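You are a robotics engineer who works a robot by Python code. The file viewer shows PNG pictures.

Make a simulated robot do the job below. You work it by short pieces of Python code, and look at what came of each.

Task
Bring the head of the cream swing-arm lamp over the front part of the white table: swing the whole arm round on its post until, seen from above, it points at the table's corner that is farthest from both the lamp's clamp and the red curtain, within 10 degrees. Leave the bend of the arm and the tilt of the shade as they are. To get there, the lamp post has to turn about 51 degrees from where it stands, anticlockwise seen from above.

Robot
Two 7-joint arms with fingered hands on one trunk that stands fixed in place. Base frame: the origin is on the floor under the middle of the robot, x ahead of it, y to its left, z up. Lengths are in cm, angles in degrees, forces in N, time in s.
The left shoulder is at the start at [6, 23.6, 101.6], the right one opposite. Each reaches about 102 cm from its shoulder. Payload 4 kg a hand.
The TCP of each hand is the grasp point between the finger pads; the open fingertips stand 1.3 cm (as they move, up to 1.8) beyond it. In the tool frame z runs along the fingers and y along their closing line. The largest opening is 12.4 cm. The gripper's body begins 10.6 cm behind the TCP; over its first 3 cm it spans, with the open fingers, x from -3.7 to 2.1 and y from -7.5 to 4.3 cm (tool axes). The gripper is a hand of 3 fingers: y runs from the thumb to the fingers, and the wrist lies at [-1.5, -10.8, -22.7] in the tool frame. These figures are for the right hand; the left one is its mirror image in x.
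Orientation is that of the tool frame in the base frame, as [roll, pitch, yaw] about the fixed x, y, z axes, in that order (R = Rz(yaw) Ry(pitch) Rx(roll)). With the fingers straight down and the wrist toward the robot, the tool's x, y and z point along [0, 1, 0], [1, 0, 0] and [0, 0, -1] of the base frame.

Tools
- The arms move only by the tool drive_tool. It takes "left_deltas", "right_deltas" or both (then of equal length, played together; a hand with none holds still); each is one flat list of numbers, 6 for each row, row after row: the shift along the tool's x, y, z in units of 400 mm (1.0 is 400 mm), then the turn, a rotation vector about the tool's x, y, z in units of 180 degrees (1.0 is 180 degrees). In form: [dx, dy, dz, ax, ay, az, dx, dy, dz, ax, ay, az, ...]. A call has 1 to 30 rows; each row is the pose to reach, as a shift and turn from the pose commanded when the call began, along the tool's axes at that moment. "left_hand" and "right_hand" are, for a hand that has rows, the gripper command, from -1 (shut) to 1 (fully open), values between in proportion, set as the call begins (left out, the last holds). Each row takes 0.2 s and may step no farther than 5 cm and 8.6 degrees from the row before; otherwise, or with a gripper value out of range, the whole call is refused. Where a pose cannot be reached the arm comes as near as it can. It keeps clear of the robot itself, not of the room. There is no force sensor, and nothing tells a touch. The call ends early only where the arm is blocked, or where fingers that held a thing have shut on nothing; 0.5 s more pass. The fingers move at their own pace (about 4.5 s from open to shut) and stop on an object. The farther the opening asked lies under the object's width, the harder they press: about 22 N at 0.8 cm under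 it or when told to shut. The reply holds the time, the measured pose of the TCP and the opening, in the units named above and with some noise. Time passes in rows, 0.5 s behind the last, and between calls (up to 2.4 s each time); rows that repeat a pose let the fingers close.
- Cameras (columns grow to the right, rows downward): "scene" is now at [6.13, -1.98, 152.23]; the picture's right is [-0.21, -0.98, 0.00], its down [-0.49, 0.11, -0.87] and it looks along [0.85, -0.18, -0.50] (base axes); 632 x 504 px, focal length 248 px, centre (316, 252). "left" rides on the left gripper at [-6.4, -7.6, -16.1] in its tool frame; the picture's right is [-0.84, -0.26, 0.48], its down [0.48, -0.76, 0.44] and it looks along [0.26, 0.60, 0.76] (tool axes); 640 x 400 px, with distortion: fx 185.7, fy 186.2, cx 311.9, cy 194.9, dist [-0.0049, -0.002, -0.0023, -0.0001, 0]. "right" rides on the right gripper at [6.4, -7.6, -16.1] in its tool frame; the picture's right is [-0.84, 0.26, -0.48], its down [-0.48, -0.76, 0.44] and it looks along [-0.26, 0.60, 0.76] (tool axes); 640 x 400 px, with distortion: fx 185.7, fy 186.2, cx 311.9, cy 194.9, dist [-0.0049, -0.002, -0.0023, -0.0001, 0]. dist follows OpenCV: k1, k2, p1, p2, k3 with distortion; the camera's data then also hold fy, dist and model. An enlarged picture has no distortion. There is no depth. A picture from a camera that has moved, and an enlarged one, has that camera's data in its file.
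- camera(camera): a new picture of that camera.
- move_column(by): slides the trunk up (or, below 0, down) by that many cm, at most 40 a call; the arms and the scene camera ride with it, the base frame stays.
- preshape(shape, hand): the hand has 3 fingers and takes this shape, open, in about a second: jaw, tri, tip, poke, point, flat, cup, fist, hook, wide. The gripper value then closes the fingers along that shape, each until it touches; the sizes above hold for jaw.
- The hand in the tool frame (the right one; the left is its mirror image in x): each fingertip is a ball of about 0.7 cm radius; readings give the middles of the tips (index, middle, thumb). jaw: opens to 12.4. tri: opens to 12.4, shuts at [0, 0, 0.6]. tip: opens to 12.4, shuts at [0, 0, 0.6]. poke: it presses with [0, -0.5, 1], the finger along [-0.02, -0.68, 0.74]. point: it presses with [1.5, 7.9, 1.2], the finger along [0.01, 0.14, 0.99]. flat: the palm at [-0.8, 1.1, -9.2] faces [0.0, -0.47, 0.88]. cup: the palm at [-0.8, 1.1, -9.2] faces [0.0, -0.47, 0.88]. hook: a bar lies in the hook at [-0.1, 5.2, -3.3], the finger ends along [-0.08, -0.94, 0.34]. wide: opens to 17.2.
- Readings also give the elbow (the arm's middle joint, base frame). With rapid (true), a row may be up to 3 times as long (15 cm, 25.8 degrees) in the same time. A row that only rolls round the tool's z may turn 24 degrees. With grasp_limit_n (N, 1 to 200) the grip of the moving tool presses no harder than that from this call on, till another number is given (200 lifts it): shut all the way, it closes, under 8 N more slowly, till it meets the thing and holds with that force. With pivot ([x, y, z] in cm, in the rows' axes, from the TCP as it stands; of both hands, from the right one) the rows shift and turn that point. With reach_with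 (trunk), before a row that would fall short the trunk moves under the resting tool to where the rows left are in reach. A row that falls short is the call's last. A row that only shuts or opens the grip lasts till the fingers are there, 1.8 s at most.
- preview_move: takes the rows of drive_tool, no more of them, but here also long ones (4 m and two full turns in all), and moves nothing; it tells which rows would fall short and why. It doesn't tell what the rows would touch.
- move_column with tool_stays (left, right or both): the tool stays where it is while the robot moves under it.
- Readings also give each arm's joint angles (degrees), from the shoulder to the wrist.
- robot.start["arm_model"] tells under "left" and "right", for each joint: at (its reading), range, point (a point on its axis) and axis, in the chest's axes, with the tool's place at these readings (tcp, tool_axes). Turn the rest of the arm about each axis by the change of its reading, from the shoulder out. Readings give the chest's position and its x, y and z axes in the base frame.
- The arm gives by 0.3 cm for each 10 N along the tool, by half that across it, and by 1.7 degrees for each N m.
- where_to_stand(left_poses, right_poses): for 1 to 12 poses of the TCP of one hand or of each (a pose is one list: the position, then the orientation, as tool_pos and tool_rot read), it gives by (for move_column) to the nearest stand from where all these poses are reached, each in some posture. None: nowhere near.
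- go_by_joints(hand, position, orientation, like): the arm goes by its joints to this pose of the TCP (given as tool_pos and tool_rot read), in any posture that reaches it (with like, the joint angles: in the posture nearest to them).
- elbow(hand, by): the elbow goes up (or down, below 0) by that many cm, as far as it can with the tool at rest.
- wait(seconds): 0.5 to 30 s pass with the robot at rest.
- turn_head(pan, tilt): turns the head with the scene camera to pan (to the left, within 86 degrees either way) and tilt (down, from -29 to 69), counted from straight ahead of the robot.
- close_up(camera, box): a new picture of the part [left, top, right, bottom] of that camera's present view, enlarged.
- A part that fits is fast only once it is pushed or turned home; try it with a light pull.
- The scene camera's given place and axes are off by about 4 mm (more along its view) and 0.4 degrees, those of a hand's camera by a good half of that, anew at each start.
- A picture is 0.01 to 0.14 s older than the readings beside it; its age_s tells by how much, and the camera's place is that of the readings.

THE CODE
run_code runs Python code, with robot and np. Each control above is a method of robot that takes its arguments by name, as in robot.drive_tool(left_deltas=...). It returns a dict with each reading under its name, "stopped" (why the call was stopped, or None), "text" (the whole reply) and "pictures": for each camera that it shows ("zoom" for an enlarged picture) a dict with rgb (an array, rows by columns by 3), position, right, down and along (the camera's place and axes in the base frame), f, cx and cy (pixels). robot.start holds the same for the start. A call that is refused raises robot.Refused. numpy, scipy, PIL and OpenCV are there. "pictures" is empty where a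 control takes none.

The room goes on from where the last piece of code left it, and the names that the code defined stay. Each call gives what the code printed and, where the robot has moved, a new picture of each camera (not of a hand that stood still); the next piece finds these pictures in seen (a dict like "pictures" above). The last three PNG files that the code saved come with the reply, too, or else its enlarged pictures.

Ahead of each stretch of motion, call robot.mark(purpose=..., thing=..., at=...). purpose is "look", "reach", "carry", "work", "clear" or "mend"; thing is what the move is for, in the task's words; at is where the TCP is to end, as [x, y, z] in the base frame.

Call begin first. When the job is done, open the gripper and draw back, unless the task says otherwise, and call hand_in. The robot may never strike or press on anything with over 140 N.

Request:
begin()

```text
The code runs in /workdir/runs/start0.
time_s: 0.0
left_tool_pos: [60.15, 16.83, 108.3]
left_tool_rot: [-179.9, 0.0, 90.1]
left_width: 12.36
left_shape: jaw
left_fingertips: [[-0.77, 6.92, 0.52], [0.88, 6.89, 0.52], [0.04, -6.86, 0.21]]
left_joint angles: [-16.3, 9.8, 3.3, 106.1, -45.2, 41.1, 41.5]
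left_elbow: [16.2, 33.49, 138.81]
right_tool_pos: [49.84, -29.42, 107.89]
right_tool_rot: [-180.0, 0.0, 90.0]
right_width: 12.38
right_shape: jaw
right_fingertips: [[0.91, 6.88, 0.56], [-0.94, 6.91, 0.47], [-0.01, -6.97, 0.22]]
right_joint angles: [7.9, -9.9, 11.7, 121.4, -30.0, 34.7, 17.3]
right_elbow: [2.85, -36.31, 139.41]
trunk travel left (down, up): [-37.9, 21.1]
chest position: [0.05, -0.0, 101.53]
chest axes: [[1.0, -0.0002, -0.0012], [0.0002, 1.0, 0.0002], [0.0012, -0.0002, 1.0]]
head pan, tilt: [-12.3, 29.8]
at 0 s; pictures: scene, right, left
```

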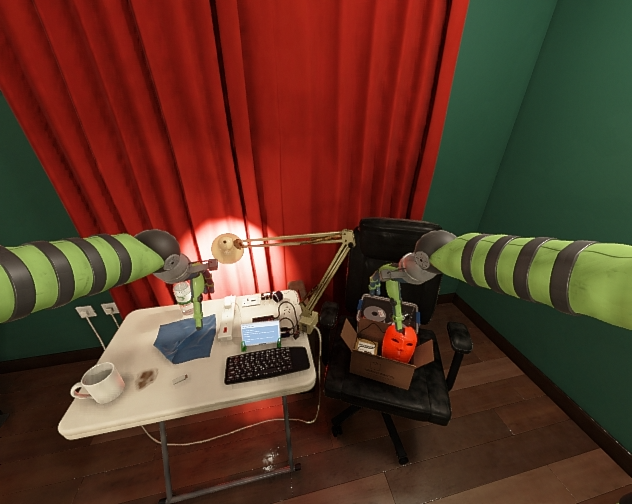

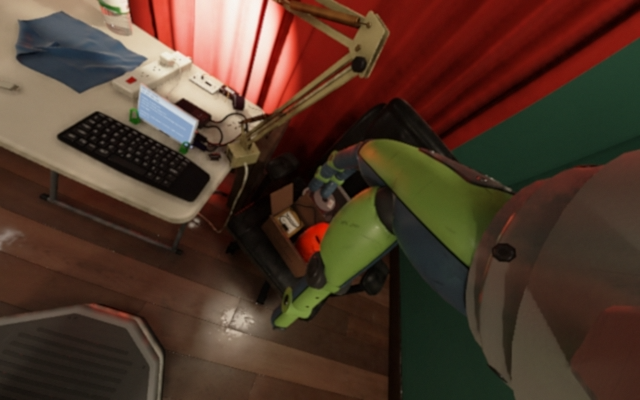

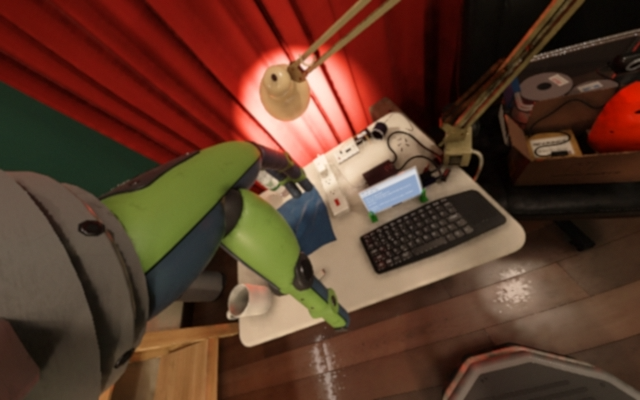

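```python
import pickle
print(robot.start.keys())
for k,v in robot.start['pictures'].items():
    print(k,{a:b for a,b in v.items() if a!='rgb'})
print(robot.start['arm_model'])
from PIL import Image
S0=robot.start['pictures']
r=robot.close_up(camera='scene',box=[190,190,390,350]);Z1=r['pictures']['zoom'];print({a:b for a,b in Z1.items() if a!='rgb'},Z1['rgb'].shape)
Image.fromarray(Z1['rgb']).save('z1.png')
r=robot.close_up(camera='scene',box=[40,250,350,500]);Z2=r['pictures']['zoom']
Image.fromarray(Z2['rgb']).save('z2.png')
```

```text
dict_keys(['stopped', 'text', 'time_s', 'left_tool_pos', 'left_tool_rot', 'left_width', 'left_shape', 'left_fingertips', 'left_joint angles', 'left_elbow', 'right_tool_pos', 'right_tool_rot', 'right_width', 'right_shape', 'right_fingertips', 'right_joint angles', 'right_elbow', 'trunk travel left (down, up)', 'chest position', 'chest axes', 'head pan, tilt', 'pictures', 'arm_model'])
scene {'position': array([  6.13,  -1.98, 152.23]), 'right': array([-0.2129, -0.9771,  0.    ]), 'down': array([-0.4862,  0.1059, -0.8674]), 'along': array([ 0.8475, -0.1847, -0.4976]), 'f': 247.5, 'cx': 316.0, 'cy': 252.0, 'age_s': 0.035}
right {'position': array([ 42.29, -22.97, 124.1 ]), 'right': array([ 0.2568, -0.8375,  0.4824]), 'down': array([-0.761 , -0.4829, -0.4332]), 'along': array([ 0.5957, -0.2559, -0.7614]), 'f': 185.7, 'cx': 311.9, 'cy': 194.9, 'fy': 186.2, 'dist': array([-0.0049, -0.002 , -0.0023, -0.0001,  0.    ]), 'model': 'radial', 'age_s': 0.028}
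left {'position': array([ 52.46,  10.15, 124.36]), 'right': array([-0.2577, -0.8375, -0.4819]), 'down': array([-0.761 ,  0.4832, -0.433 ]), 'along': array([ 0.5955,  0.2551, -0.7618]), 'f': 185.7, 'cx': 311.9, 'cy': 194.9, 'fy': 186.2, 'dist': array([-0.0049, -0.002 , -0.0023, -0.0001,  0.    ]), 'model': 'radial', 'age_s': 0.025}
{'left': {'at': [-16.26, 9.84, 3.33, 106.07, -45.23, 41.09, 41.55], 'range': [[-129.0, 129.0], [-84.0, 118.0], [-147.0, 147.0], [2.0, 147.0], [-164.0, 164.0], [-115.0, 115.0], [-172.0, 172.0]], 'point': [[5.9, 17.68, -16.13], [5.88, 23.58, 0.03], [7.82, 27.08, 11.27], [16.0, 33.78, 37.31], [27.69, 29.3, 37.19], [49.07, 18.28, 29.51], [53.29, 18.28, 23.92]], 'axis': [[-0.0011, 0.3431, 0.9393], [0.2804, 0.9017, -0.329], [-0.1629, -0.2931, -0.9421], [0.3349, 0.8818, -0.3323], [-0.8468, 0.4363, 0.3045], [0.5293, 0.7484, 0.3997], [-0.603, 0.0004, 0.7977]], 'slides': [False, False, False, False, False, False, False], 'tcp': [59.86, 16.76, 6.85], 'tool_axes': [[0.0003, 1.0, -0.0003], [1.0, -0.0003, 0.0015], [0.0015, -0.0003, -1.0]]}, 'right': {'at': [7.93, -9.94, 11.72, 121.36, -30.05, 34.65, 17.31], 'range': [[-129.0, 129.0], [-84.0, 118.0], [-147.0, 147.0], [2.0, 147.0], [-164.0, 164.0], [-115.0, 115.0], [-172.0, 172.0]], 'point': [[5.9, -17.64, -16.13], [5.88, -23.54, 0.04], [3.82, -27.3, 11.17], [2.89, -36.04, 37.87], [15.37, -35.08, 37.46], [38.83, -30.8, 29.15], [43.05, -30.81, 23.56]], 'axis': [[0.0011, 0.3427, -0.9395], [0.1376, 0.9305, 0.3396], [-0.1721, -0.3152, 0.9333], [-0.0634, 0.949, 0.3088], [0.929, 0.1692, -0.3291], [-0.2374, 0.9547, -0.1795], [0.6029, -0.0001, -0.7978]], 'slides': [False, False, False, False, False, False, False], 'tcp': [49.62, -29.3, 6.49], 'tool_axes': [[0.0, 1.0, -0.0001], [1.0, 0.0, 0.0014], [0.0014, -0.0001, -1.0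]]}}
{'position': array([  6.13,  -1.98, 152.23]), 'right': array([-0.2129, -0.9771,  0.    ]), 'down': array([-0.4862,  0.1059, -0.8674]), 'along': array([ 0.8475, -0.1847, -0.4976]), 'f': 779.7, 'cx': 397.9, 'cy': 195.3, 'age_s': 0.035} (504, 632, 3)
at 0 s; pictures: z1.png, z2.png
```

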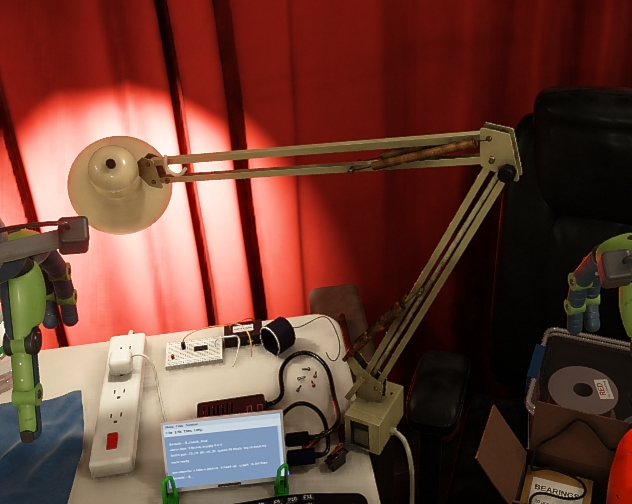

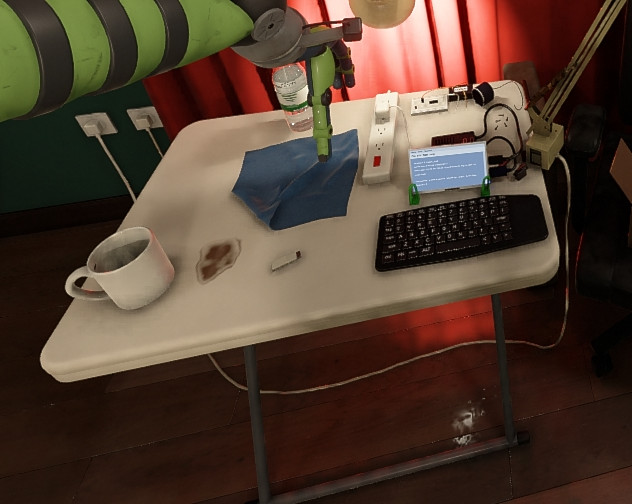

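```python
def cu(cam,box,name=None):
    z=robot.close_up(camera=cam,box=box)['pictures']['zoom']
    if name: Image.fromarray(z['rgb']).save(name)
    return z
ZL1=cu('left',[220,0,420,125],'zl1.png')
ZL2=cu('left',[380,0,640,200],'zl2.png')
ZR1=cu('right',[180,0,440,180],'zr1.png')
for z in (ZL1,ZL2,ZR1): print({a:b for a,b in z.items() if a!='rgb'},z['rgb'].shape)
```

```text
{'position': array([ 52.46,  10.15, 124.36]), 'right': array([-0.2577, -0.8375, -0.4819]), 'down': array([-0.761 ,  0.4832, -0.433 ]), 'along': array([ 0.5955,  0.2551, -0.7618]), 'f': 587.4, 'cx': 293.8, 'cy': 616.6, 'age_s': 0.025} (397, 640, 3)
{'position': array([ 52.46,  10.15, 124.36]), 'right': array([-0.2577, -0.8375, -0.4819]), 'down': array([-0.761 ,  0.4832, -0.433 ]), 'along': array([ 0.5955,  0.2551, -0.7618]), 'f': 346.8, 'cx': -48.1, 'cy': 384.0, 'age_s': 0.025} (397, 640, 3)
{'position': array([ 42.29, -22.97, 124.1 ]), 'right': array([ 0.2568, -0.8375,  0.4824]), 'down': array([-0.761 , -0.4829, -0.4332]), 'along': array([ 0.5957, -0.2559, -0.7614]), 'f': 407.9, 'cx': 324.1, 'cy': 428.9, 'age_s': 0.028} (397, 640, 3)
at 0 s; pictures: zl1.png, zl2.png, zr1.png
```

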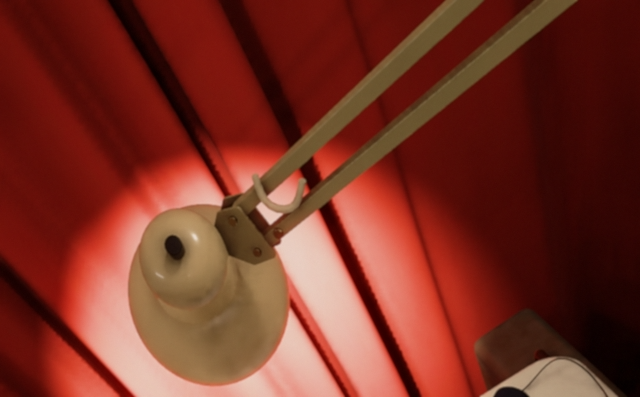

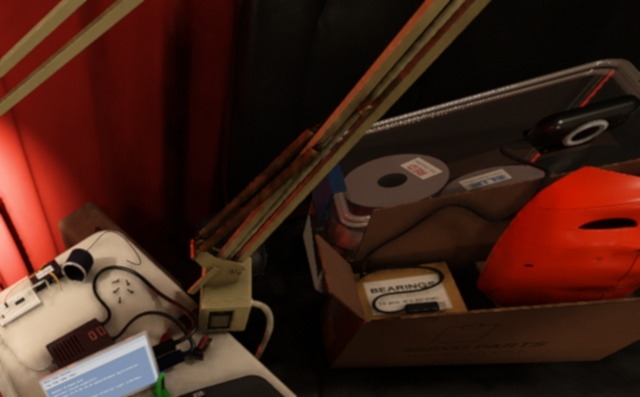

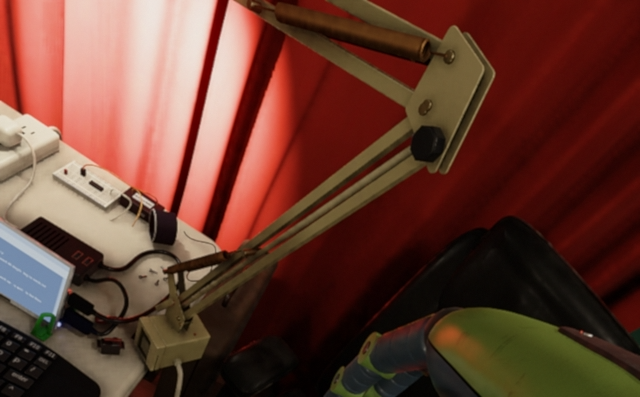

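```python
ZS_head=cu('scene',[200,205,305,289],'a.png')
ZS_elb=cu('scene',[275,210,380,294],'b.png')
ZS_base=cu('scene',[255,270,360,354],'c.png')
```

```text
at 0 s; pictures: a.png, b.png, c.png
```

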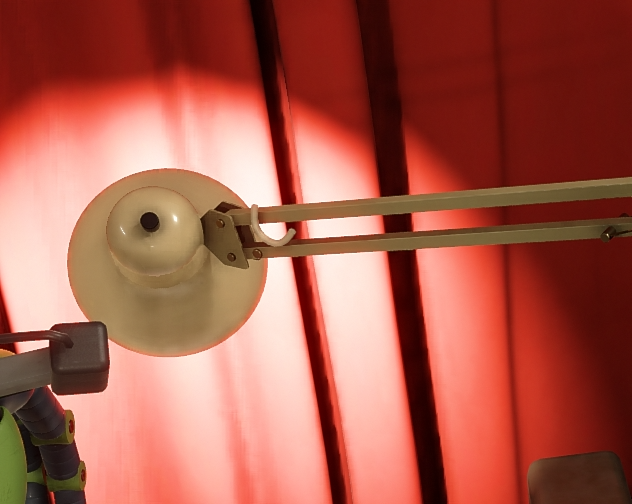

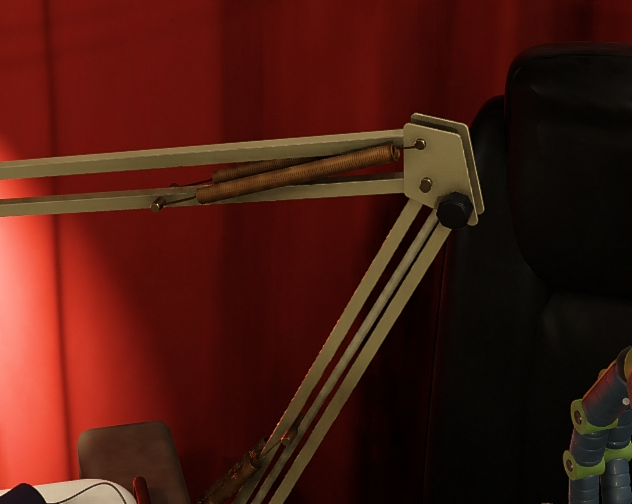

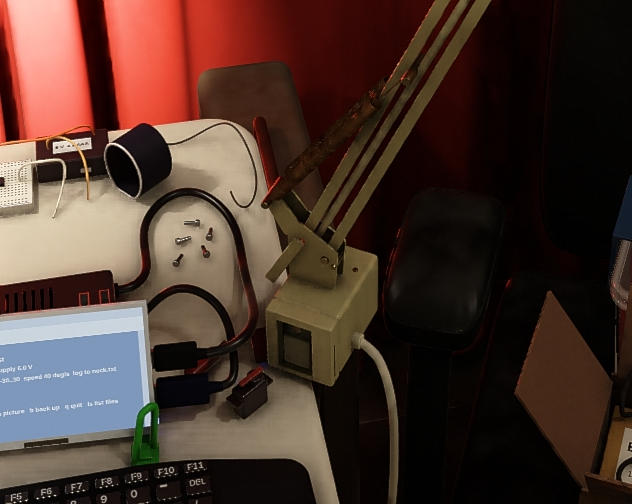

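```python
ZL_base=cu('left',[400,100,520,175],'a2.png')
ZR_base=cu('right',[190,100,310,175],'b2.png')
ZR_elb=cu('right',[270,0,410,88],'c2.png')
```

```text
at 0 s; pictures: a2.png, b2.png, c2.png
```

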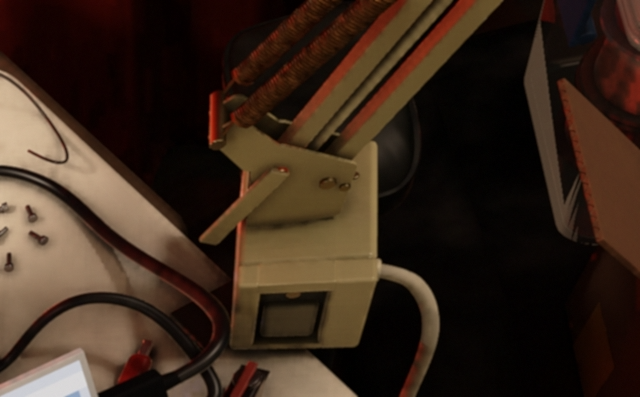

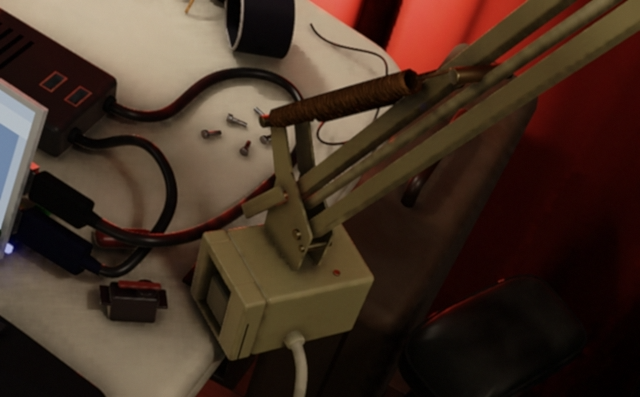

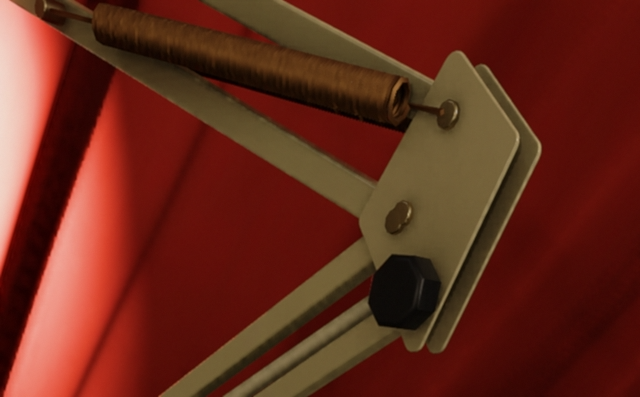

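```python
import cv2
np.set_printoptions(precision=2,suppress=True)
def ray(P,u,v):
    if 'dist' in P:
        K=np.array([[P['f'],0,P['cx']],[0,P['fy'],P['cy']],[0,0,1]])
        x,y=cv2.undistortPoints(np.array([[[u,v]]],float),K,np.array(P['dist']))[0,0]
    else:
        x=(u-P['cx'])/P['f'];y=(v-P['cy'])/P['f']
    d=P['along']+x*P['right']+y*P['down']
    return np.array(P['position'],float),d/np.linalg.norm(d)
def tri(*obs):
    A=np.zeros((3,3));b=np.zeros(3);rs=[]
    for P,u,v in obs:
        o,d=ray(P,u,v);M=np.eye(3)-np.outer(d,d);A+=M;b+=M@o;rs.append((o,M))
    X=np.linalg.solve(A,b)
    return X,np.array([np.linalg.norm(M@(X-o)) for o,M in rs])
def proj(P,X):
    d=np.array(X,float)-P['position'];z=d@P['along']
    return np.array([P['cx']+P['f']*(d@P['right'])/z,P['cy']+P.get('fy',P['f'])*(d@P['down'])/z])
def onz(P,u,v,z):
    o,d=ray(P,u,v);return o+d*(z-o[2])/d[2]
F={}
F['switch']=tri((ZS_head,150,221),(ZL1,174,246))
F['hb_up']=tri((ZS_head,220,223),(ZL1,233,220))
F['hb_low']=tri((ZS_head,231,257),(ZL1,257,251))
F['hb_low2']=tri((ZS_head,257,254),(ZL1,277,234))
F['elb_up']=tri((ZS_elb,421,144),(ZR_elb,449,114))
F['elb_low']=tri((ZS_elb,426,185),(ZR_elb,398,217))
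F['knob']=tri((ZS_elb,454,212),(ZR_elb,398,292))
F['spring_pin']=tri((ZS_elb,157,205),(ZR_elb,44,8))
F['base_bolt']=tri((ZS_base,324,260),(ZL_base,327,183),(ZR_base,297,234))
F['base_hole']=tri((ZS_base,355,269),(ZR_base,336,273))
F['lever_end']=tri((ZS_base,270,278),(ZL_base,207,241),(ZR_base,246,211))
F['blk_top_front_right']=tri((ZS_base,331,332),(ZL_base,377,279),(ZR_base,243,303))
F['blk_bot_front_right']=tri((ZS_base,331,386),(ZL_base,358,346),(ZR_base,231,360))
F['blk_top_back_right']=tri((ZS_base,377,256),(ZL_base,375,143),(ZR_base,373,278))
F['blk_top_front_left']=tri((ZS_base,267,309),(ZL_base,237,285),(ZR_base,203,234))
for k,v in F.items():print(k,v)
```

```text
switch (array([ 92.47,  14.03, 110.29]), array([0.47, 0.47]))
hb_up (array([ 96.98,  10.45, 107.58]), array([0.44, 0.44]))
hb_low (array([ 97.58,  10.17, 104.76]), array([0.45, 0.45]))
hb_low2 (array([ 97.48,   8.45, 104.86]), array([0.44, 0.44]))
elb_up (array([ 69.74, -24.59, 119.87]), array([0.2, 0.2]))
elb_low (array([ 69.25, -24.84, 117.79]), array([0.18, 0.18]))
knob (array([ 67.49, -25.75, 117.06]), array([0.2, 0.2]))
spring_pin (array([ 77.89, -12.51, 113.63]), array([0.08, 0.08]))
base_bolt (array([ 78.82, -14.34,  81.93]), array([0.57, 0.23, 0.37]))
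base_hole (array([ 78.06, -16.7 ,  81.48]), array([0.29, 0.29]))
lever_end (array([ 81.06, -10.9 ,  78.87]), array([0.62, 0.28, 0.38]))
blk_top_front_right (array([ 74.88, -13.91,  79.53]), array([0.69, 0.25, 0.47]))
blk_bot_front_right (array([ 75.04, -14.01,  74.17]), array([0.53, 0.19, 0.37]))
blk_top_back_right (array([ 81.17, -18.43,  79.28]), array([0.62, 0.22, 0.43]))
blk_top_front_left (array([ 77.88, -10.17,  79.28]), array([0.65, 0.32, 0.4 ]))
at 0 s; pictures: none, as the robot has not moved
```

```python
ZS_c=cu('scene',[40,350,170,454],'a.png')
ZL_c=cu('left',[200,260,360,360],'b.png')
ZS_b=cu('scene',[110,250,250,362],'c.png')
for n,(u,v) in dict(FL=(40,362),BL=(187,122),BR=(523,82),FR=(560,268)).items():
    print(n,onz(Z2,u,v,74))
```

```text
FL [56.46 61.54 74.  ]
BL [105.39  61.53  74.  ]
BR [103.39 -13.83  74.  ]
FR [ 54.4  -12.52  74.  ]
at 0 s; pictures: a.png, b.png, c.png
```

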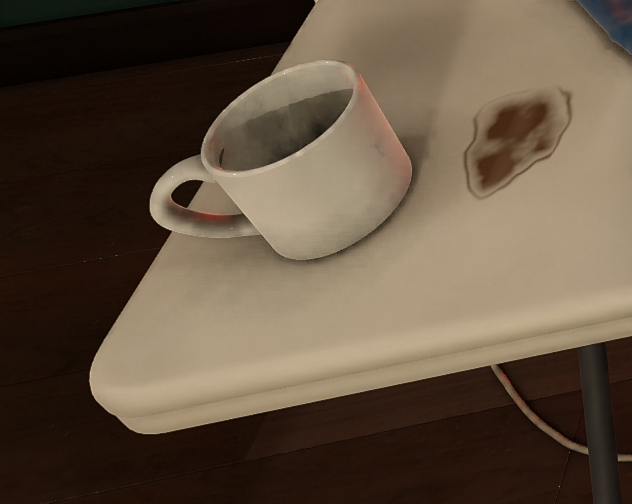

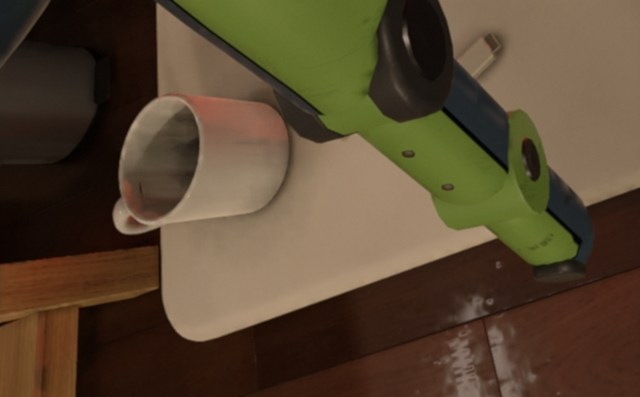

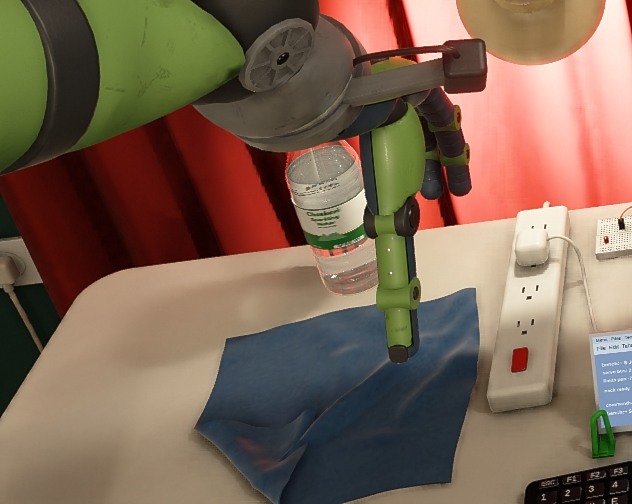

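```python
from scipy.spatial.transform import Rotation as Rot
from PIL import ImageDraw
st=robot.start
def Rof(rpy): return Rot.from_euler('xyz',rpy,degrees=True).as_matrix()
def tips(s,h): return np.array(s[h+'_tool_pos'])+np.array(s[h+'_fingertips'])@Rof(s[h+'_tool_rot']).T
def draw(P,pts,name,rad=0.7):
    im=Image.fromarray(P['rgb']).copy();d=ImageDraw.Draw(im)
    for X in pts:
        u,v=proj(P,X);r=rad*P['f']/((np.array(X)-P['position'])@P['along'])
        if r>0: d.ellipse([u-r,v-r,u+r,v+r],outline=(0,255,255))
    im.save(name)
ZS_lh=cu('scene',[150,250,255,334]);draw(ZS_lh,tips(st,'left'),'a.png')
ZS_rh=cu('scene',[340,255,445,339]);draw(ZS_rh,tips(st,'right'),'b.png')
ZL_h=cu('left',[100,120,460,345]);draw(ZL_h,tips(st,'left'),'c.png')
```

```text
at 0 s; pictures: a.png, b.png, c.png
```

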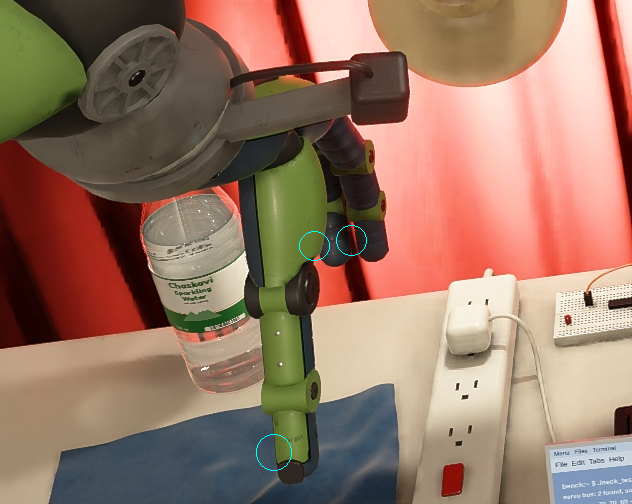

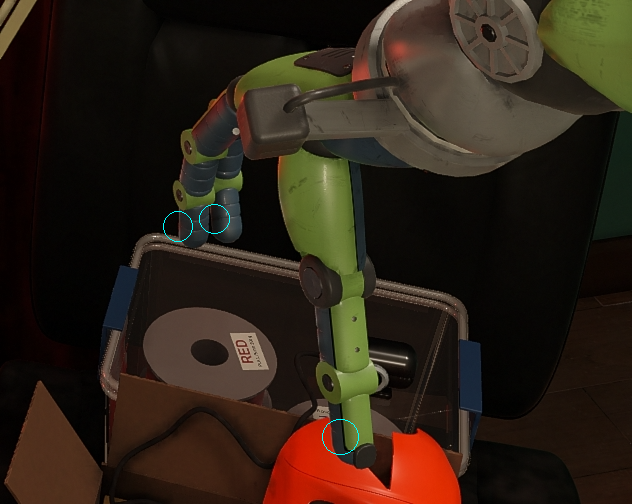

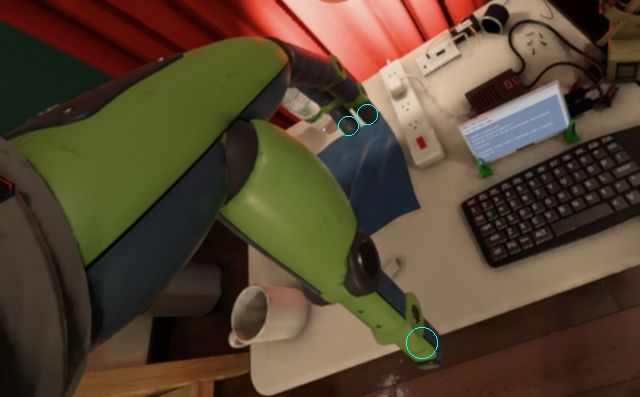

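```python
from scipy.optimize import least_squares
OBS={
'switch':[('s',ZS_head,150,221),('l',ZL1,174,246)],
'hb_up':[('s',ZS_head,220,223),('l',ZL1,233,220)],
'hb_low':[('s',ZS_head,231,257),('l',ZL1,257,251)],
'hb_low2':[('s',ZS_head,257,254),('l',ZL1,277,234)],
'elb_up':[('s',ZS_elb,421,144),('r',ZR_elb,449,114)],
'elb_low':[('s',ZS_elb,426,185),('r',ZR_elb,398,217)],
'knob':[('s',ZS_elb,454,212),('r',ZR_elb,398,292)],
'spring_pin':[('s',ZS_elb,157,205),('r',ZR_elb,44,8)],
'base_bolt':[('s',ZS_base,324,260),('l',ZL_base,327,183),('r',ZR_base,297,234)],
'base_hole':[('s',ZS_base,355,269),('r',ZR_base,336,273)],
'lever_end':[('s',ZS_base,270,278),('l',ZL_base,207,241),('r',ZR_base,246,211)],
'tfr':[('s',ZS_base,331,332),('l',ZL_base,377,279),('r',ZR_base,243,303)],
'bfr':[('s',ZS_base,331,386),('l',ZL_base,358,346),('r',ZR_base,231,360)],
'tbr':[('s',ZS_base,377,256),('l',ZL_base,375,143),('r',ZR_base,373,278)],
'tfl':[('s',ZS_base,267,309),('l',ZL_base,237,285),('r',ZR_base,203,234)],
}
tl=tips(st,'left');tr=tips(st,'right')
KN=[('s',ZS_lh,373,247,tl[0]),('s',ZS_lh,335,251,tl[1]),('s',ZS_rh,194,232,tr[0]),('s',ZS_rh,229,227,tr[1]),('l',ZL_h,367,113,tl[0]),('l',ZL_h,348,125,tl[1])]
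def corr(P,c):
    B=np.array([P['right'],P['down'],P['along']]).T
    B2=B@Rot.from_rotvec(np.radians(c[3:])).as_matrix()
    Q=dict(P);Q['position']=np.array(P['position'])+B@c[:3];Q['right'],Q['down'],Q['along']=B2.T
    return Q
def BA(OBS,KN):
    names=list(OBS)
    x0=np.concatenate([np.zeros(18)]+[tri(*[o[1:] for o in OBS[n]])[0] for n in names])
    sig=np.array([.4,.4,.6,.4,.4,.4]+[.22,.22,.3,.22,.22,.22]*2)
    def res(x):
        C=dict(s=x[:6],l=x[6:12],r=x[12:18]);r=list(x[:18]/sig)
        for i,n in enumerate(names):
            for c,P,u,v in OBS[n]: r+=list((proj(corr(P,C[c]),x[18+3*i:21+3*i])-[u,v])/2)
        for c,P,u,v,X in KN: r+=list((proj(corr(P,C[c]),X)-[u,v])/3)
        return np.array(r)
    s=least_squares(res,x0,loss='soft_l1');x=s.x
    return dict(s=x[:6],l=x[6:12],r=x[12:18]),{n:x[18+3*i:21+3*i] for i,n in enumerate(names)},s
C,X,s=BA(OBS,KN);print(C,s.cost)
for n in X:print(n,X[n])
print('block centre',(X['tbr']+X['tfl'])/2)
d=X['hb_up']-X['elb_low'];print('dir',np.degrees(np.arctan2(d[1],d[0])))
d=X['hb_low2']-X['elb_low'];print('dir',np.degrees(np.arctan2(d[1],d[0])))
zt=X['bfr'][2]
for n,(u,v) in dict(FL=(40,362),BL=(187,122),BR=(523,82),FR=(560,268)).items():
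    print(n,onz(corr(Z2,C['s']),u,v,zt))
print(tri((corr(ZS_c,C['s']),95,392),(corr(ZL_c,C['l']),178,333)))
```

```text
{'s': array([-0.36, -0.2 , -0.24,  0.1 , -0.34, -0.  ]), 'l': array([-0.01,  0.06,  0.02, -0.01, -0.05, -0.08]), 'r': array([ 0.07, -0.01, -0.07, -0.01,  0.  ,  0.06])} 3.8125212884645276
switch [ 92.99  14.62 110.32]
hb_up [ 95.53  10.88 108.46]
hb_low [ 95.    10.53 106.22]
hb_low2 [ 94.84   8.88 106.35]
elb_up [ 71.66 -24.59 119.52]
elb_low [ 71.43 -24.91 117.23]
knob [ 69.82 -25.92 116.34]
spring_pin [ 79.87 -11.95 113.08]
base_bolt [ 78.92 -14.    82.09]
base_hole [ 80.14 -16.31  79.61]
lever_end [ 81.2  -10.55  78.98]
tfr [ 74.97 -13.55  79.74]
bfr [ 75.1  -13.67  74.38]
tbr [ 81.25 -18.07  79.46]
tfl [78.02 -9.82 79.39]
block centre [ 79.64 -13.94  79.43]
dir 56.05382638811748
dir 55.28721460941231
FL [56.4  62.51 74.38]
BL [105.58  62.85  74.38]
BR [103.72 -12.78  74.38]
FR [ 54.6  -11.71  74.38]
(array([56.37, 62.43, 73.55]), array([0.14, 0.14]))
at 0 s; pictures: none, as the robot has not moved
```

```python
AX=np.array([79.7,-14.0,0]);TH0=55.5
def u_(th): return np.array([np.cos(np.radians(th)),np.sin(np.radians(th)),0])
def onplane(P,u,v,th,off=0):
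    o,d=ray(P,u,v);n=u_(th+90);t=((AX+off*n-o)@n)/(d@n);Xp=o+t*d
    return np.array([(Xp-AX)@u_(th),Xp[2]])
Ph=corr(ZS_head,C['s']);Pe=corr(ZS_elb,C['s']);Pl=corr(ZL1,C['l'])
print('upper',[onplane(Ph,u,v,TH0) for u,v in [(300,212),(450,201),(620,188)]],onplane(Pe,380,140,TH0),[onplane(Pl,u,v,TH0) for u,v in [(300,153),(380,79),(460,6)]])
print('lower',[onplane(Ph,u,v,TH0) for u,v in [(300,248),(450,238),(590,230)]],onplane(Pe,380,184,TH0),[onplane(Pl,u,v,TH0) for u,v in [(330,187),(440,97),(550,7)]])
print('spring',onplane(Pe,157,205,TH0,1),onplane(Pe,198,195,TH0,1),'cable',onplane(Ph,293,235,TH0,0))
print('shade rim centre',tri((Ph,167,262),(Pl,208,295)))
def pose(th,s,z,tilt,off=0):
    f=u_(th-90);t=np.radians(tilt);up=np.array([0,0,1.])
    zt=-up*np.cos(t)+f*np.sin(t);yt=f*np.cos(t)+up*np.sin(t);xt=np.cross(yt,zt)
    return AX+s*u_(th)+up*z+off*u_(th+90),np.array([xt,yt,zt]).T
def plist(p,R): return [float(a) for a in list(p)+list(Rot.from_matrix(R).as_euler('xyz',degrees=True))]
for s_,z in ((14,112.5),(18,111.4)):
  for tilt in (0,10,20,30):
    r=robot.where_to_stand(left_poses=[plist(*pose(TH0,s_,z+6,tilt)),plist(*pose(TH0,s_,z,tilt)),plist(*pose(80,s_,z,tilt)),plist(*pose(107,s_,z,tilt))])
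    print(s_,tilt,r['text'])
```

```text
upper [array([ 23.85, 109.86]), array([ 12.64, 112.76]), array([  1.35, 115.71])] [-10.88 119.02] [array([ 23.84, 109.83]), array([ 18.17, 111.29]), array([ 13.76, 112.4 ])]
lower [array([ 24.28, 107.19]), array([ 12.9 , 110.21]), array([  3.36, 112.65])] [-10.99 116.46] [array([ 22.99, 107.52]), array([ 15.59, 109.41]), array([ 10.18, 110.8 ])]
spring [  1.78 113.13] [ -0.79 114.27] cable [ 24.68 108.05]
shade rim centre (array([ 99.64,  15.34, 103.92]), array([0.01, 0.01]))
14 0 by: None
14 10 by: None
14 20 by: 20.0
14 30 by: 20.0
18 0 by: None
18 10 by: None
18 20 by: 20.0
18 30 by: 20.0
at 0 s; pictures: scene
```

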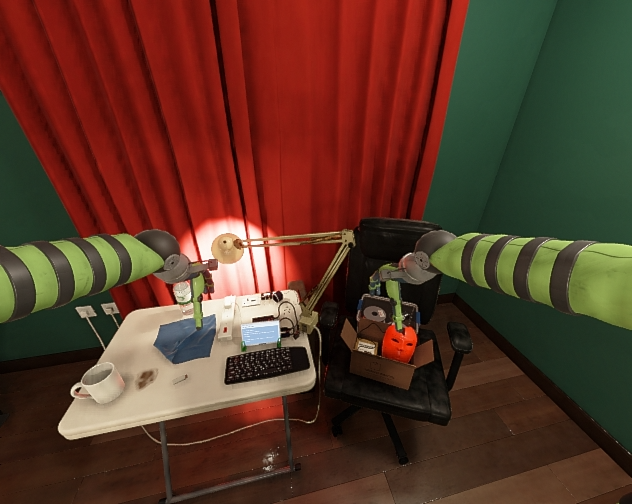

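```python
AM=st['arm_model']['left']
def fk(q,AM=AM):
    R=np.eye(3);t=np.zeros(3);pts=[]
    for i in range(7):
        p=np.array(AM['point'][i]);a=np.array(AM['axis'][i]);pts.append(R@p+t)
        Ri=Rot.from_rotvec(a/np.linalg.norm(a)*np.radians(q[i]-AM['at'][i])).as_matrix()
        t=t+R@(p-Ri@p);R=R@Ri
    return R@np.array(AM['tcp'])+t,R@np.array(AM['tool_axes']).T,np.array(pts)
rg=np.array(AM['range'])
def ik(p,R,dz,q0):
    pc=p-np.array([0.05,0,101.53+dz])
    def f(q):
        a,B,_=fk(q);return np.concatenate([a-pc,np.degrees(Rot.from_matrix(B@R.T).as_rotvec())*0.5,(q-q0)*0.005])
    s=least_squares(f,q0,bounds=(rg[:,0],rg[:,1]));return s.x,np.linalg.norm(s.fun[:6])
q0=np.array(AM['at'])
for e in (2,10,20,30,40,50):
    q=q0.copy();q[3]=e;P_=fk(q)[2];print(e,np.linalg.norm(P_[5]-P_[1]))
for s_ in (12,18):
  for dz in (0,10,18):
    for tilt in (20,30,40,50):
        z=116.06-.26*s_
        q,e=ik(*pose(TH0,s_,z,tilt),dz,q0);q2,e2=ik(*pose(107,s_,z,tilt),dz,q)
        print(s_,dz,tilt,q.round(0),round(e,2),q2.round(0),round(e2,2))
```

```text
2 77.02370425298886
10 77.29071827981949
20 77.09558423608713
30 76.31438215822001
40 74.95307854634447
50 73.02207262488595
12 0 20 [-11.  55.  29.  43. -34.  40.  -8.] 0.02 [-36.  41.  -0.  71. -73.  57.  80.] 0.01
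12 0 30 [ -4.  50.  34.  59. -42.  22.  -0.] 0.01 [-29.  40.  12.  80. -95.  62.  95.] 0.01
12 0 40 [-21.  43.  -6.  70. -93. -13.  74.] 0.04 [-49.  40. -18.  87. -97.  52. 110.] 0.01
12 0 50 [-14.  42.   3.  77. -47. -20.  22.] 0.01 [-31.  41.   9.  92.  59. -71. -62.] 0.01
12 10 20 [ -5.  55.  29.  57. -41.  27.  -1.] 0.01 [-30.  44.   4.  81. -86.  55.  95.] 0.02
12 10 30 [ -1.  52.  29.  69. -54.  10.  12.] 0.01 [ -26.   44.   12.   88. -105.   62.  109.] 0.01
12 10 40 [-13.  47.   3.  77. -51. -15.  24.] 0.01 [-28.  45.  10.  93.  63. -67. -60.] 0.01
12 10 50 [-14.  48.  -0.  82. -38. -31.  12.] 0.01 [-31.  47.   5.  97.  54. -74. -50.] 0.01
12 18 20 [ -2.  58.  27.  64. -48.  18.   5.] 0.01 [-26.  49.   7.  86. -96.  54. 106.] 0.02
12 18 30 [ -7.  54.  13.  73. -62.  -3.  28.] 0.01 [ -33.   49.   -1.   92. -107.   56.  121.] 0.02
12 18 40 [-14.  53.  -2.  79. -42. -23.  16.] 0.01 [-30.  51.   4.  96.  59. -67. -49.] 0.01
12 18 50 [-11.  54.  -0.  83. -35. -38.   7.] 0.01 [-28.  55.   7.  98.  49. -79. -43.] 0.01
18 0 20 [ -8.  60.  31.  32. -30.  44. -18.] 0.03 [-26.  34.   9.  83. -81.  56.  85.] 0.02
18 0 30 [  2.  54.  39.  52. -38.  26. -12.] 0.02 [ -15.   35.   26.   91. -103.   65.   98.] 0.02
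18 0 40 [-19.  47. -12.  63. -97. -20.  81.] 0.03 [ -49.   34.  -21.   98. -104.   50.  118.] 0.01
18 0 50 [ -5.  46.  11.  71. -63. -18.  32.] 0.01 [-25.  35.  12. 103.  55. -71. -58.] 0.01
18 10 20 [ -0.  60.  34.  50. -37.  30. -12.] 0.02 [-17.  39.  18.  92. -97.  58. 100.] 0.02
18 10 30 [ -23.   54.  -23.   62. -102.  -24.   91.] 0.03 [-55.  43. -34.  98. -95.  37. 121.] 0.01
18 10 40 [ -3.  51.  13.  71. -73. -12.  37.] 0.01 [-80.  83. -85. 103. -19.  -2.  84.] 0.01
18 10 50 [ -5.  51.   6.  76. -50. -29.  19.] 0.01 [-26.  43.   6. 107.  49. -75. -45.] 0.01
18 18 20 [  4.  63.  34.  56. -44.  22.  -8.] 0.02 [  -9.   46.   25.   96. -108.   61.  110.] 0.02
18 18 30 [-13.  56.  -6.  66. -92. -16.  68.] 0.03 [ -37.   45.  -12.  102. -111.   49.  131.] 0.01
18 18 40 [ -4.  56.   6.  73. -57. -21.  23.] 0.01 [-25.  47.   5. 105.  53. -68. -44.] 0.01
18 18 50 [ -3.  57.   4.  76. -46. -35.  12.] 0.01 [-22.  51.   7. 107.  44. -81. -38.] 0.01
at 0 s; pictures: none, as the robot has not moved
```

```python
def rows(p0,R0,poses):
    out=[]
    for p,R in poses:
        out+=list(R0.T@(p-p0)/40)+list(Rot.from_matrix(R0.T@R).as_rotvec()/np.pi)
    return [float(a) for a in out]
p0=np.array(st['left_tool_pos']);R0=Rof(st['left_tool_rot'])
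for s_,tilt in ((15,25),(15,30),(17,30),(15,35)):
    z=116.06-.26*s_
    ps=[pose(TH0,s_,z+4.5,tilt,off=5),pose(TH0,s_,z,tilt)]+[pose(t,s_,z,tilt) for t in np.linspace(TH0,107,6)[1:]]+[pose(107,s_,z+9,tilt,off=12)]
    r=robot.preview_move(left_deltas=rows(p0,R0,ps));print(s_,tilt,r['text'])
```

```text
15 25 every row is in reach
left fingertips at the last pose, as now bent (base frame): [[70.1, -2.1, 123.7], [69.6, -0.5, 123.7], [57.7, -5.1, 118.1]]
15 30 every row is in reach
left fingertips at the last pose, as now bent (base frame): [[69.8, -2.2, 124.2], [69.3, -0.6, 124.2], [58.0, -5.0, 117.6]]
17 30 every row is in reach
left fingertips at the last pose, as now bent (base frame): [[69.2, -0.3, 123.7], [68.8, 1.3, 123.7], [57.4, -3.1, 117.1]]
15 35 every row is in reach
left fingertips at the last pose, as now bent (base frame): [[69.6, -2.3, 124.8], [69.1, -0.7, 124.8], [58.4, -4.9, 117.1]]
at 0 s; pictures: scene
```

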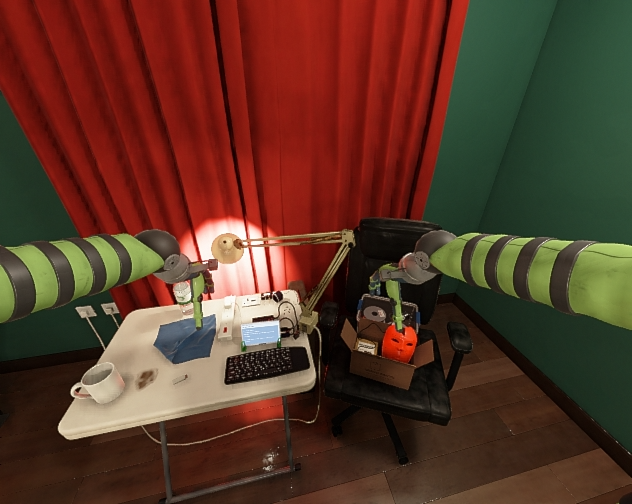

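```python
SG=16;TILT=25;ZG=116.06-.26*SG
pg,Rg=pose(TH0,SG,ZG,TILT)
pp=pg-4.5*Rg[:,2]
def ease(t): return t*t*(3-2*t)
def slerp(Ra,Rb,t): return Ra@Rot.from_rotvec(Rot.from_matrix(Ra.T@Rb).as_rotvec()*t).as_matrix()
pc=0.35*p0+0.65*pp;pc[2]=118.5
N=14;ps=[]
for i in range(1,N+1):
    t=ease(i/N);ps.append(((1-t)**2*p0+2*t*(1-t)*pc+t*t*pp,slerp(R0,Rg,t)))
rw=rows(p0,R0,ps)
pv=robot.preview_move(left_deltas=rw);print(pv['text'])
assert 'every row' in pv['text']
robot.mark(purpose='reach',thing='arm of the cream swing-arm lamp',at=[float(a) for a in pg])
r1=robot.drive_tool(left_deltas=rw,left_hand=0.0);print(r1['text']);print(pp,plist(pp,Rg))
cmd=(pp,Rg)
```

```text
every row is in reach
left fingertips at the last pose, as now bent (base frame): [[91.9, -4.2, 118.5], [92.8, -2.8, 118.5], [81.9, 3.6, 113.0]]
time_s: 4.1
left_tool_pos: [86.96, 0.17, 115.98]
left_tool_rot: [155.1, 0.0, 55.2]
left_width: 6.11
left_shape: jaw
left_fingertips: [[-0.83, 3.77, 0.4], [0.83, 3.81, 0.52], [0.06, -3.75, 0.59]]
left_joint angles: [-5.8, 48.8, 29.1, 48.8, -27.4, 34.5, -13.6]
left_elbow: [37.78, 27.02, 125.56]
right_tool_pos: [49.85, -29.45, 107.9]
right_tool_rot: [-180.0, 0.0, 90.0]
right_width: 12.38
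right_shape: jaw
right_fingertips: [[0.91, 6.88, 0.56], [-0.94, 6.91, 0.47], [-0.01, -6.97, 0.22]]
right_joint angles: [7.9, -10.1, 11.7, 121.4, -29.9, 34.7, 17.2]
right_elbow: [2.67, -36.14, 139.43]
left joints allow a turn about the tool's z of: [20.0, -80.0]
trunk travel left (down, up): [-37.9, 21.1]
chest position: [0.28, 0.02, 101.58]
chest axes: [[1.0, 0.0, -0.0019], [0.0, 1.0, 0.0005], [0.0019, -0.0005, 1.0]]
head pan, tilt: [-12.3, 29.8]
[ 87.2    0.26 115.98] [87.19519129299043, 0.26320030474943756, 115.97838504166494, 155.0, 1.2722218725854067e-14, 55.50000000000001]
at 4 s; pictures: scene, left
```

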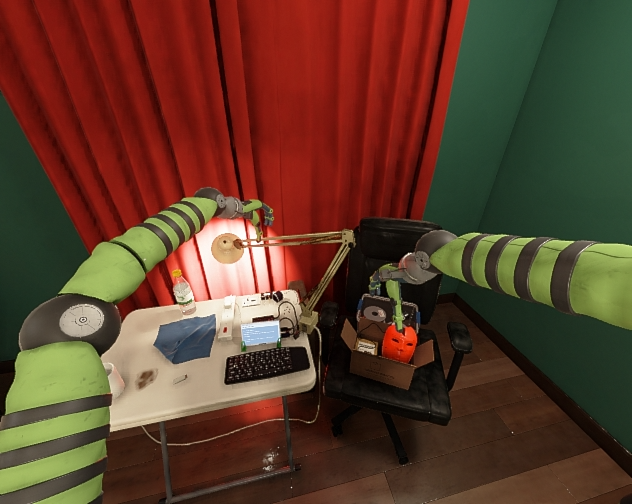

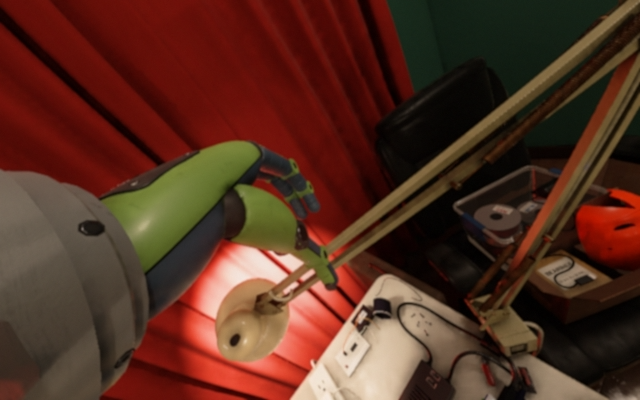

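```python
ZL3=cu('left',[200,180,480,370]);ZS3=cu('scene',[205,190,310,274]);ZL4=cu('left',[440,260,600,360],'c.png')
def barpts(th,ss=range(2,30,4)): return [AX+s*u_(th)+[0,0,z0-.26*s] for s in ss for z0 in (116.06,113.5)]
draw(corr(ZL3,C['l']),barpts(TH0)+[X['switch']]+list(tips(r1,'left')),'a.png',0.45)
draw(corr(ZS3,C['s']),barpts(TH0)+[X['switch']]+list(tips(r1,'left')),'b.png',0.45)
draw(corr(ZL4,C['l']),[X[k] for k in ('tfr','tbr','tfl','base_bolt','base_hole')]+[AX+[0,0,79.5]],'c.png',0.3)
```

```text
at 4 s; pictures: a.png, b.png, c.png
```

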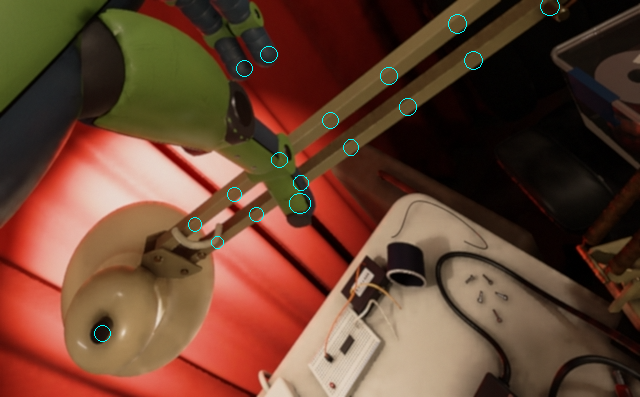

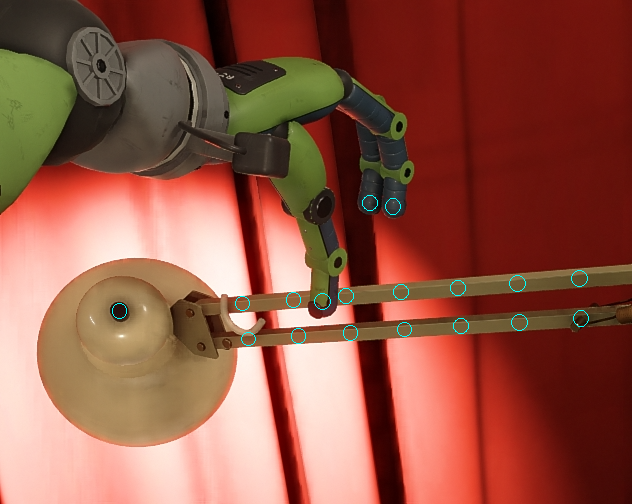

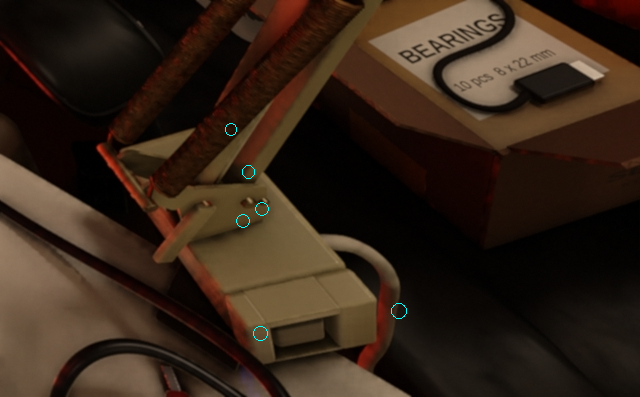

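```python
print({a:b for a,b in ZL4.items() if a!='rgb'});print({a:b for a,b in ZL3.items() if a!='rgb'})
ZL5=cu('left',[455,285,562,352],'a.png');ZL6=cu('left',[200,270,344,360],'b.png');ZL7=cu('left',[410,120,554,210],'c.png')
print({a:b for a,b in ZL5.items() if a!='rgb'})
for k in ('tfr','tfl','bfr','base_bolt','lever_end'):print(k,proj(corr(ZL5,C['l']),X[k]))
for k in ('switch','hb_up','hb_low','hb_low2'):print(k,proj(corr(ZL6,C['l']),X[k]))
print(proj(corr(ZL7,C['l']),X['spring_pin']))
```

```text
{'position': array([ 72.14,   2.59, 127.51]), 'right': array([-0.5 , -0.67, -0.55]), 'down': array([-0.14,  0.69, -0.71]), 'along': array([ 0.85, -0.28, -0.44]), 'f': 677.4, 'cx': -466.3, 'cy': -239.3, 'age_s': 0.026}
{'position': array([ 72.14,   2.59, 127.51]), 'right': array([-0.5 , -0.67, -0.55]), 'down': array([-0.14,  0.69, -0.71]), 'along': array([ 0.85, -0.28, -0.44]), 'f': 380.4, 'cx': 260.5, 'cy': 30.3, 'age_s': 0.026}
{'position': array([ 72.14,   2.59, 127.51]), 'right': array([-0.5 , -0.67, -0.55]), 'down': array([-0.14,  0.69, -0.71]), 'along': array([ 0.85, -0.28, -0.44]), 'f': 1020.4, 'cx': -786.5, 'cy': -499.6, 'age_s': 0.026}
tfr [516.87 329.51]
tfl [308.31 363.35]
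bfr [508.88 386.97]
base_bolt [310.88 176.11]
lever_end [177.19 260.86]
switch [162.35 313.52]
hb_up [283.57 165.72]
hb_low [340.05 197.18]
hb_low2 [375.   156.25]
[228.99 287.45]
at 4 s; pictures: a.png, b.png, c.png
```

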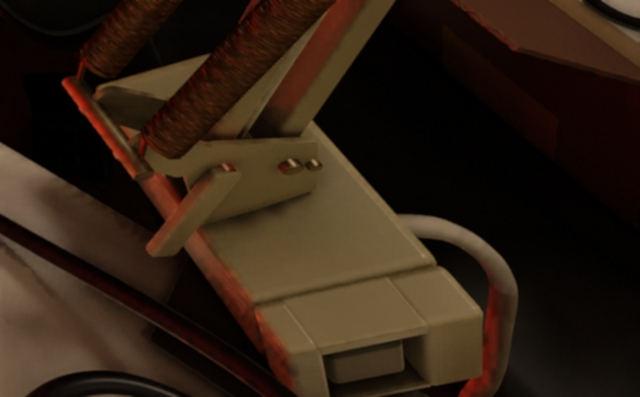

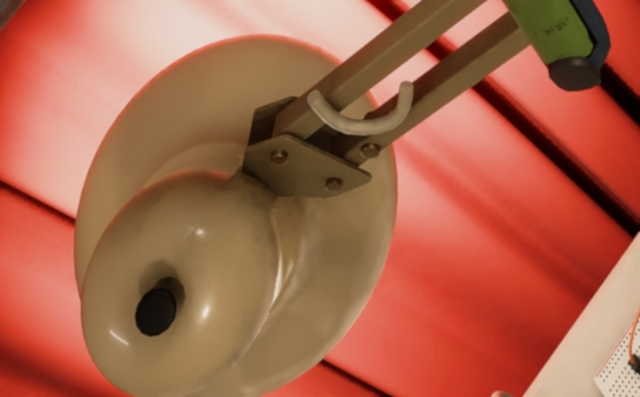

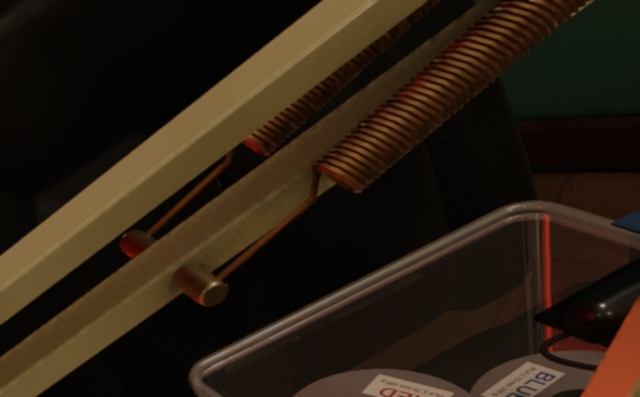

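```python
O2={k:list(v) for k,v in OBS.items()}
for k,P,u,v in [('tfr',ZL5,481,312),('bfr',ZL5,479,376),('base_bolt',ZL5,293,168),('lever_end',ZL5,160,252),('tfl',ZL5,290,352),('switch',ZL6,155,313),('hb_up',ZL6,279,157),('hb_low',ZL6,334,185),('hb_low2',ZL6,371,150),('spring_pin',ZL7,214,293)]:
    O2[k].append(('l',P,u,v))
C2,X2,s2=BA(O2,KN);print(C2,s2.cost)
for n in X2:print(n,X2[n],X2[n]-X[n])
print('block centre',(X2['tbr']+X2['tfl'])/2)
d=X2['hb_low2']-X2['elb_low'];print('dir',np.degrees(np.arctan2(d[1],d[0])))
```

```text
{'s': array([-0.55, -0.04, -0.47,  0.27, -0.18, -0.13]), 'l': array([-0.  , -0.05, -0.1 , -0.18, -0.06, -0.37]), 'r': array([ 0.14, -0.01,  0.02,  0.01,  0.2 , -0.02])} 10.274353653344903
switch [ 92.87  14.7  110.46] [-0.12  0.08  0.14]
hb_up [ 95.99  10.96 108.33] [ 0.47  0.08 -0.12]
hb_low [ 95.71  10.62 105.97] [ 0.71  0.09 -0.26]
hb_low2 [ 95.12   8.9  106.29] [ 0.27  0.03 -0.07]
elb_up [ 71.94 -24.71 119.5 ] [ 0.28 -0.12 -0.02]
elb_low [ 71.71 -25.04 117.2 ] [ 0.28 -0.13 -0.03]
knob [ 70.08 -26.06 116.3 ] [ 0.26 -0.13 -0.03]
spring_pin [ 80.1  -12.02 113.02] [ 0.23 -0.07 -0.07]
base_bolt [ 79.16 -14.2   81.98] [ 0.24 -0.21 -0.11]
base_hole [ 80.48 -16.52  79.38] [ 0.35 -0.21 -0.22]
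lever_end [ 81.47 -10.74  78.81] [ 0.27 -0.19 -0.17]
tfr [ 75.43 -13.85  79.38] [ 0.46 -0.3  -0.36]
bfr [ 75.46 -13.88  74.07] [ 0.35 -0.21 -0.31]
tbr [ 81.55 -18.29  79.31] [ 0.29 -0.22 -0.15]
tfl [ 78.24 -10.03  79.28] [ 0.22 -0.21 -0.12]
block centre [ 79.89 -14.16  79.29]
dir 55.410264215762396
at 4 s; pictures: none, as the robot has not moved
```

```python
AX=np.array([79.87,-14.12,0])
pg,Rg=pose(TH0,SG,ZG-0.05,TILT)
ps=[(cmd[0]+(pg-cmd[0])*ease(i/4),Rg) for i in range(1,5)]+[(pg,Rg)]*4
robot.mark(purpose='reach',thing='arm of the cream swing-arm lamp',at=[float(a) for a in pg])
r2=robot.drive_tool(left_deltas=rows(*cmd,ps),left_hand=-1,grasp_limit_n=12);print(r2['text'],pg)
cmd=(pg,Rg)
ZL3=cu('left',[200,150,480,325]);ZS3=cu('scene',[205,190,310,274])
draw(corr(ZL3,C2['l']),barpts(TH0)+[X2['switch']],'a.png',0.45)
draw(corr(ZS3,C2['s']),barpts(TH0)+[X2['switch']],'b.png',0.45)
```

```text
time_s: 6.4
left_tool_pos: [88.8, -1.12, 111.93]
left_tool_rot: [155.1, 0.0, 55.2]
left_width: 0.88
left_shape: jaw
left_fingertips: [[-0.89, 0.87, 0.5], [0.9, 0.73, 0.61], [0.04, -1.79, 0.77]]
left_joint angles: [-6.0, 53.0, 28.4, 47.5, -27.7, 31.5, -14.4]
left_elbow: [39.4, 25.76, 123.27]
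right_tool_pos: [49.86, -29.47, 107.89]
right_tool_rot: [-180.0, -0.1, 90.0]
right_width: 12.38
right_shape: jaw
right_fingertips: [[0.91, 6.88, 0.56], [-0.94, 6.91, 0.47], [-0.01, -6.97, 0.22]]
right_joint angles: [7.9, -10.1, 11.7, 121.4, -29.9, 34.7, 17.2]
right_elbow: [2.67, -36.14, 139.43]
left joints allow a turn about the tool's z of: [20.0, -80.0]
trunk travel left (down, up): [-37.9, 21.1]
chest position: [0.31, 0.01, 101.59]
chest axes: [[1.0, -0.0001, -0.0021], [0.0001, 1.0, 0.0006], [0.0021, -0.0006, 1.0]]
head pan, tilt: [-12.3, 29.8] [ 88.93  -0.93 111.85]
at 6 s; pictures: scene, left, a.png, b.png
```

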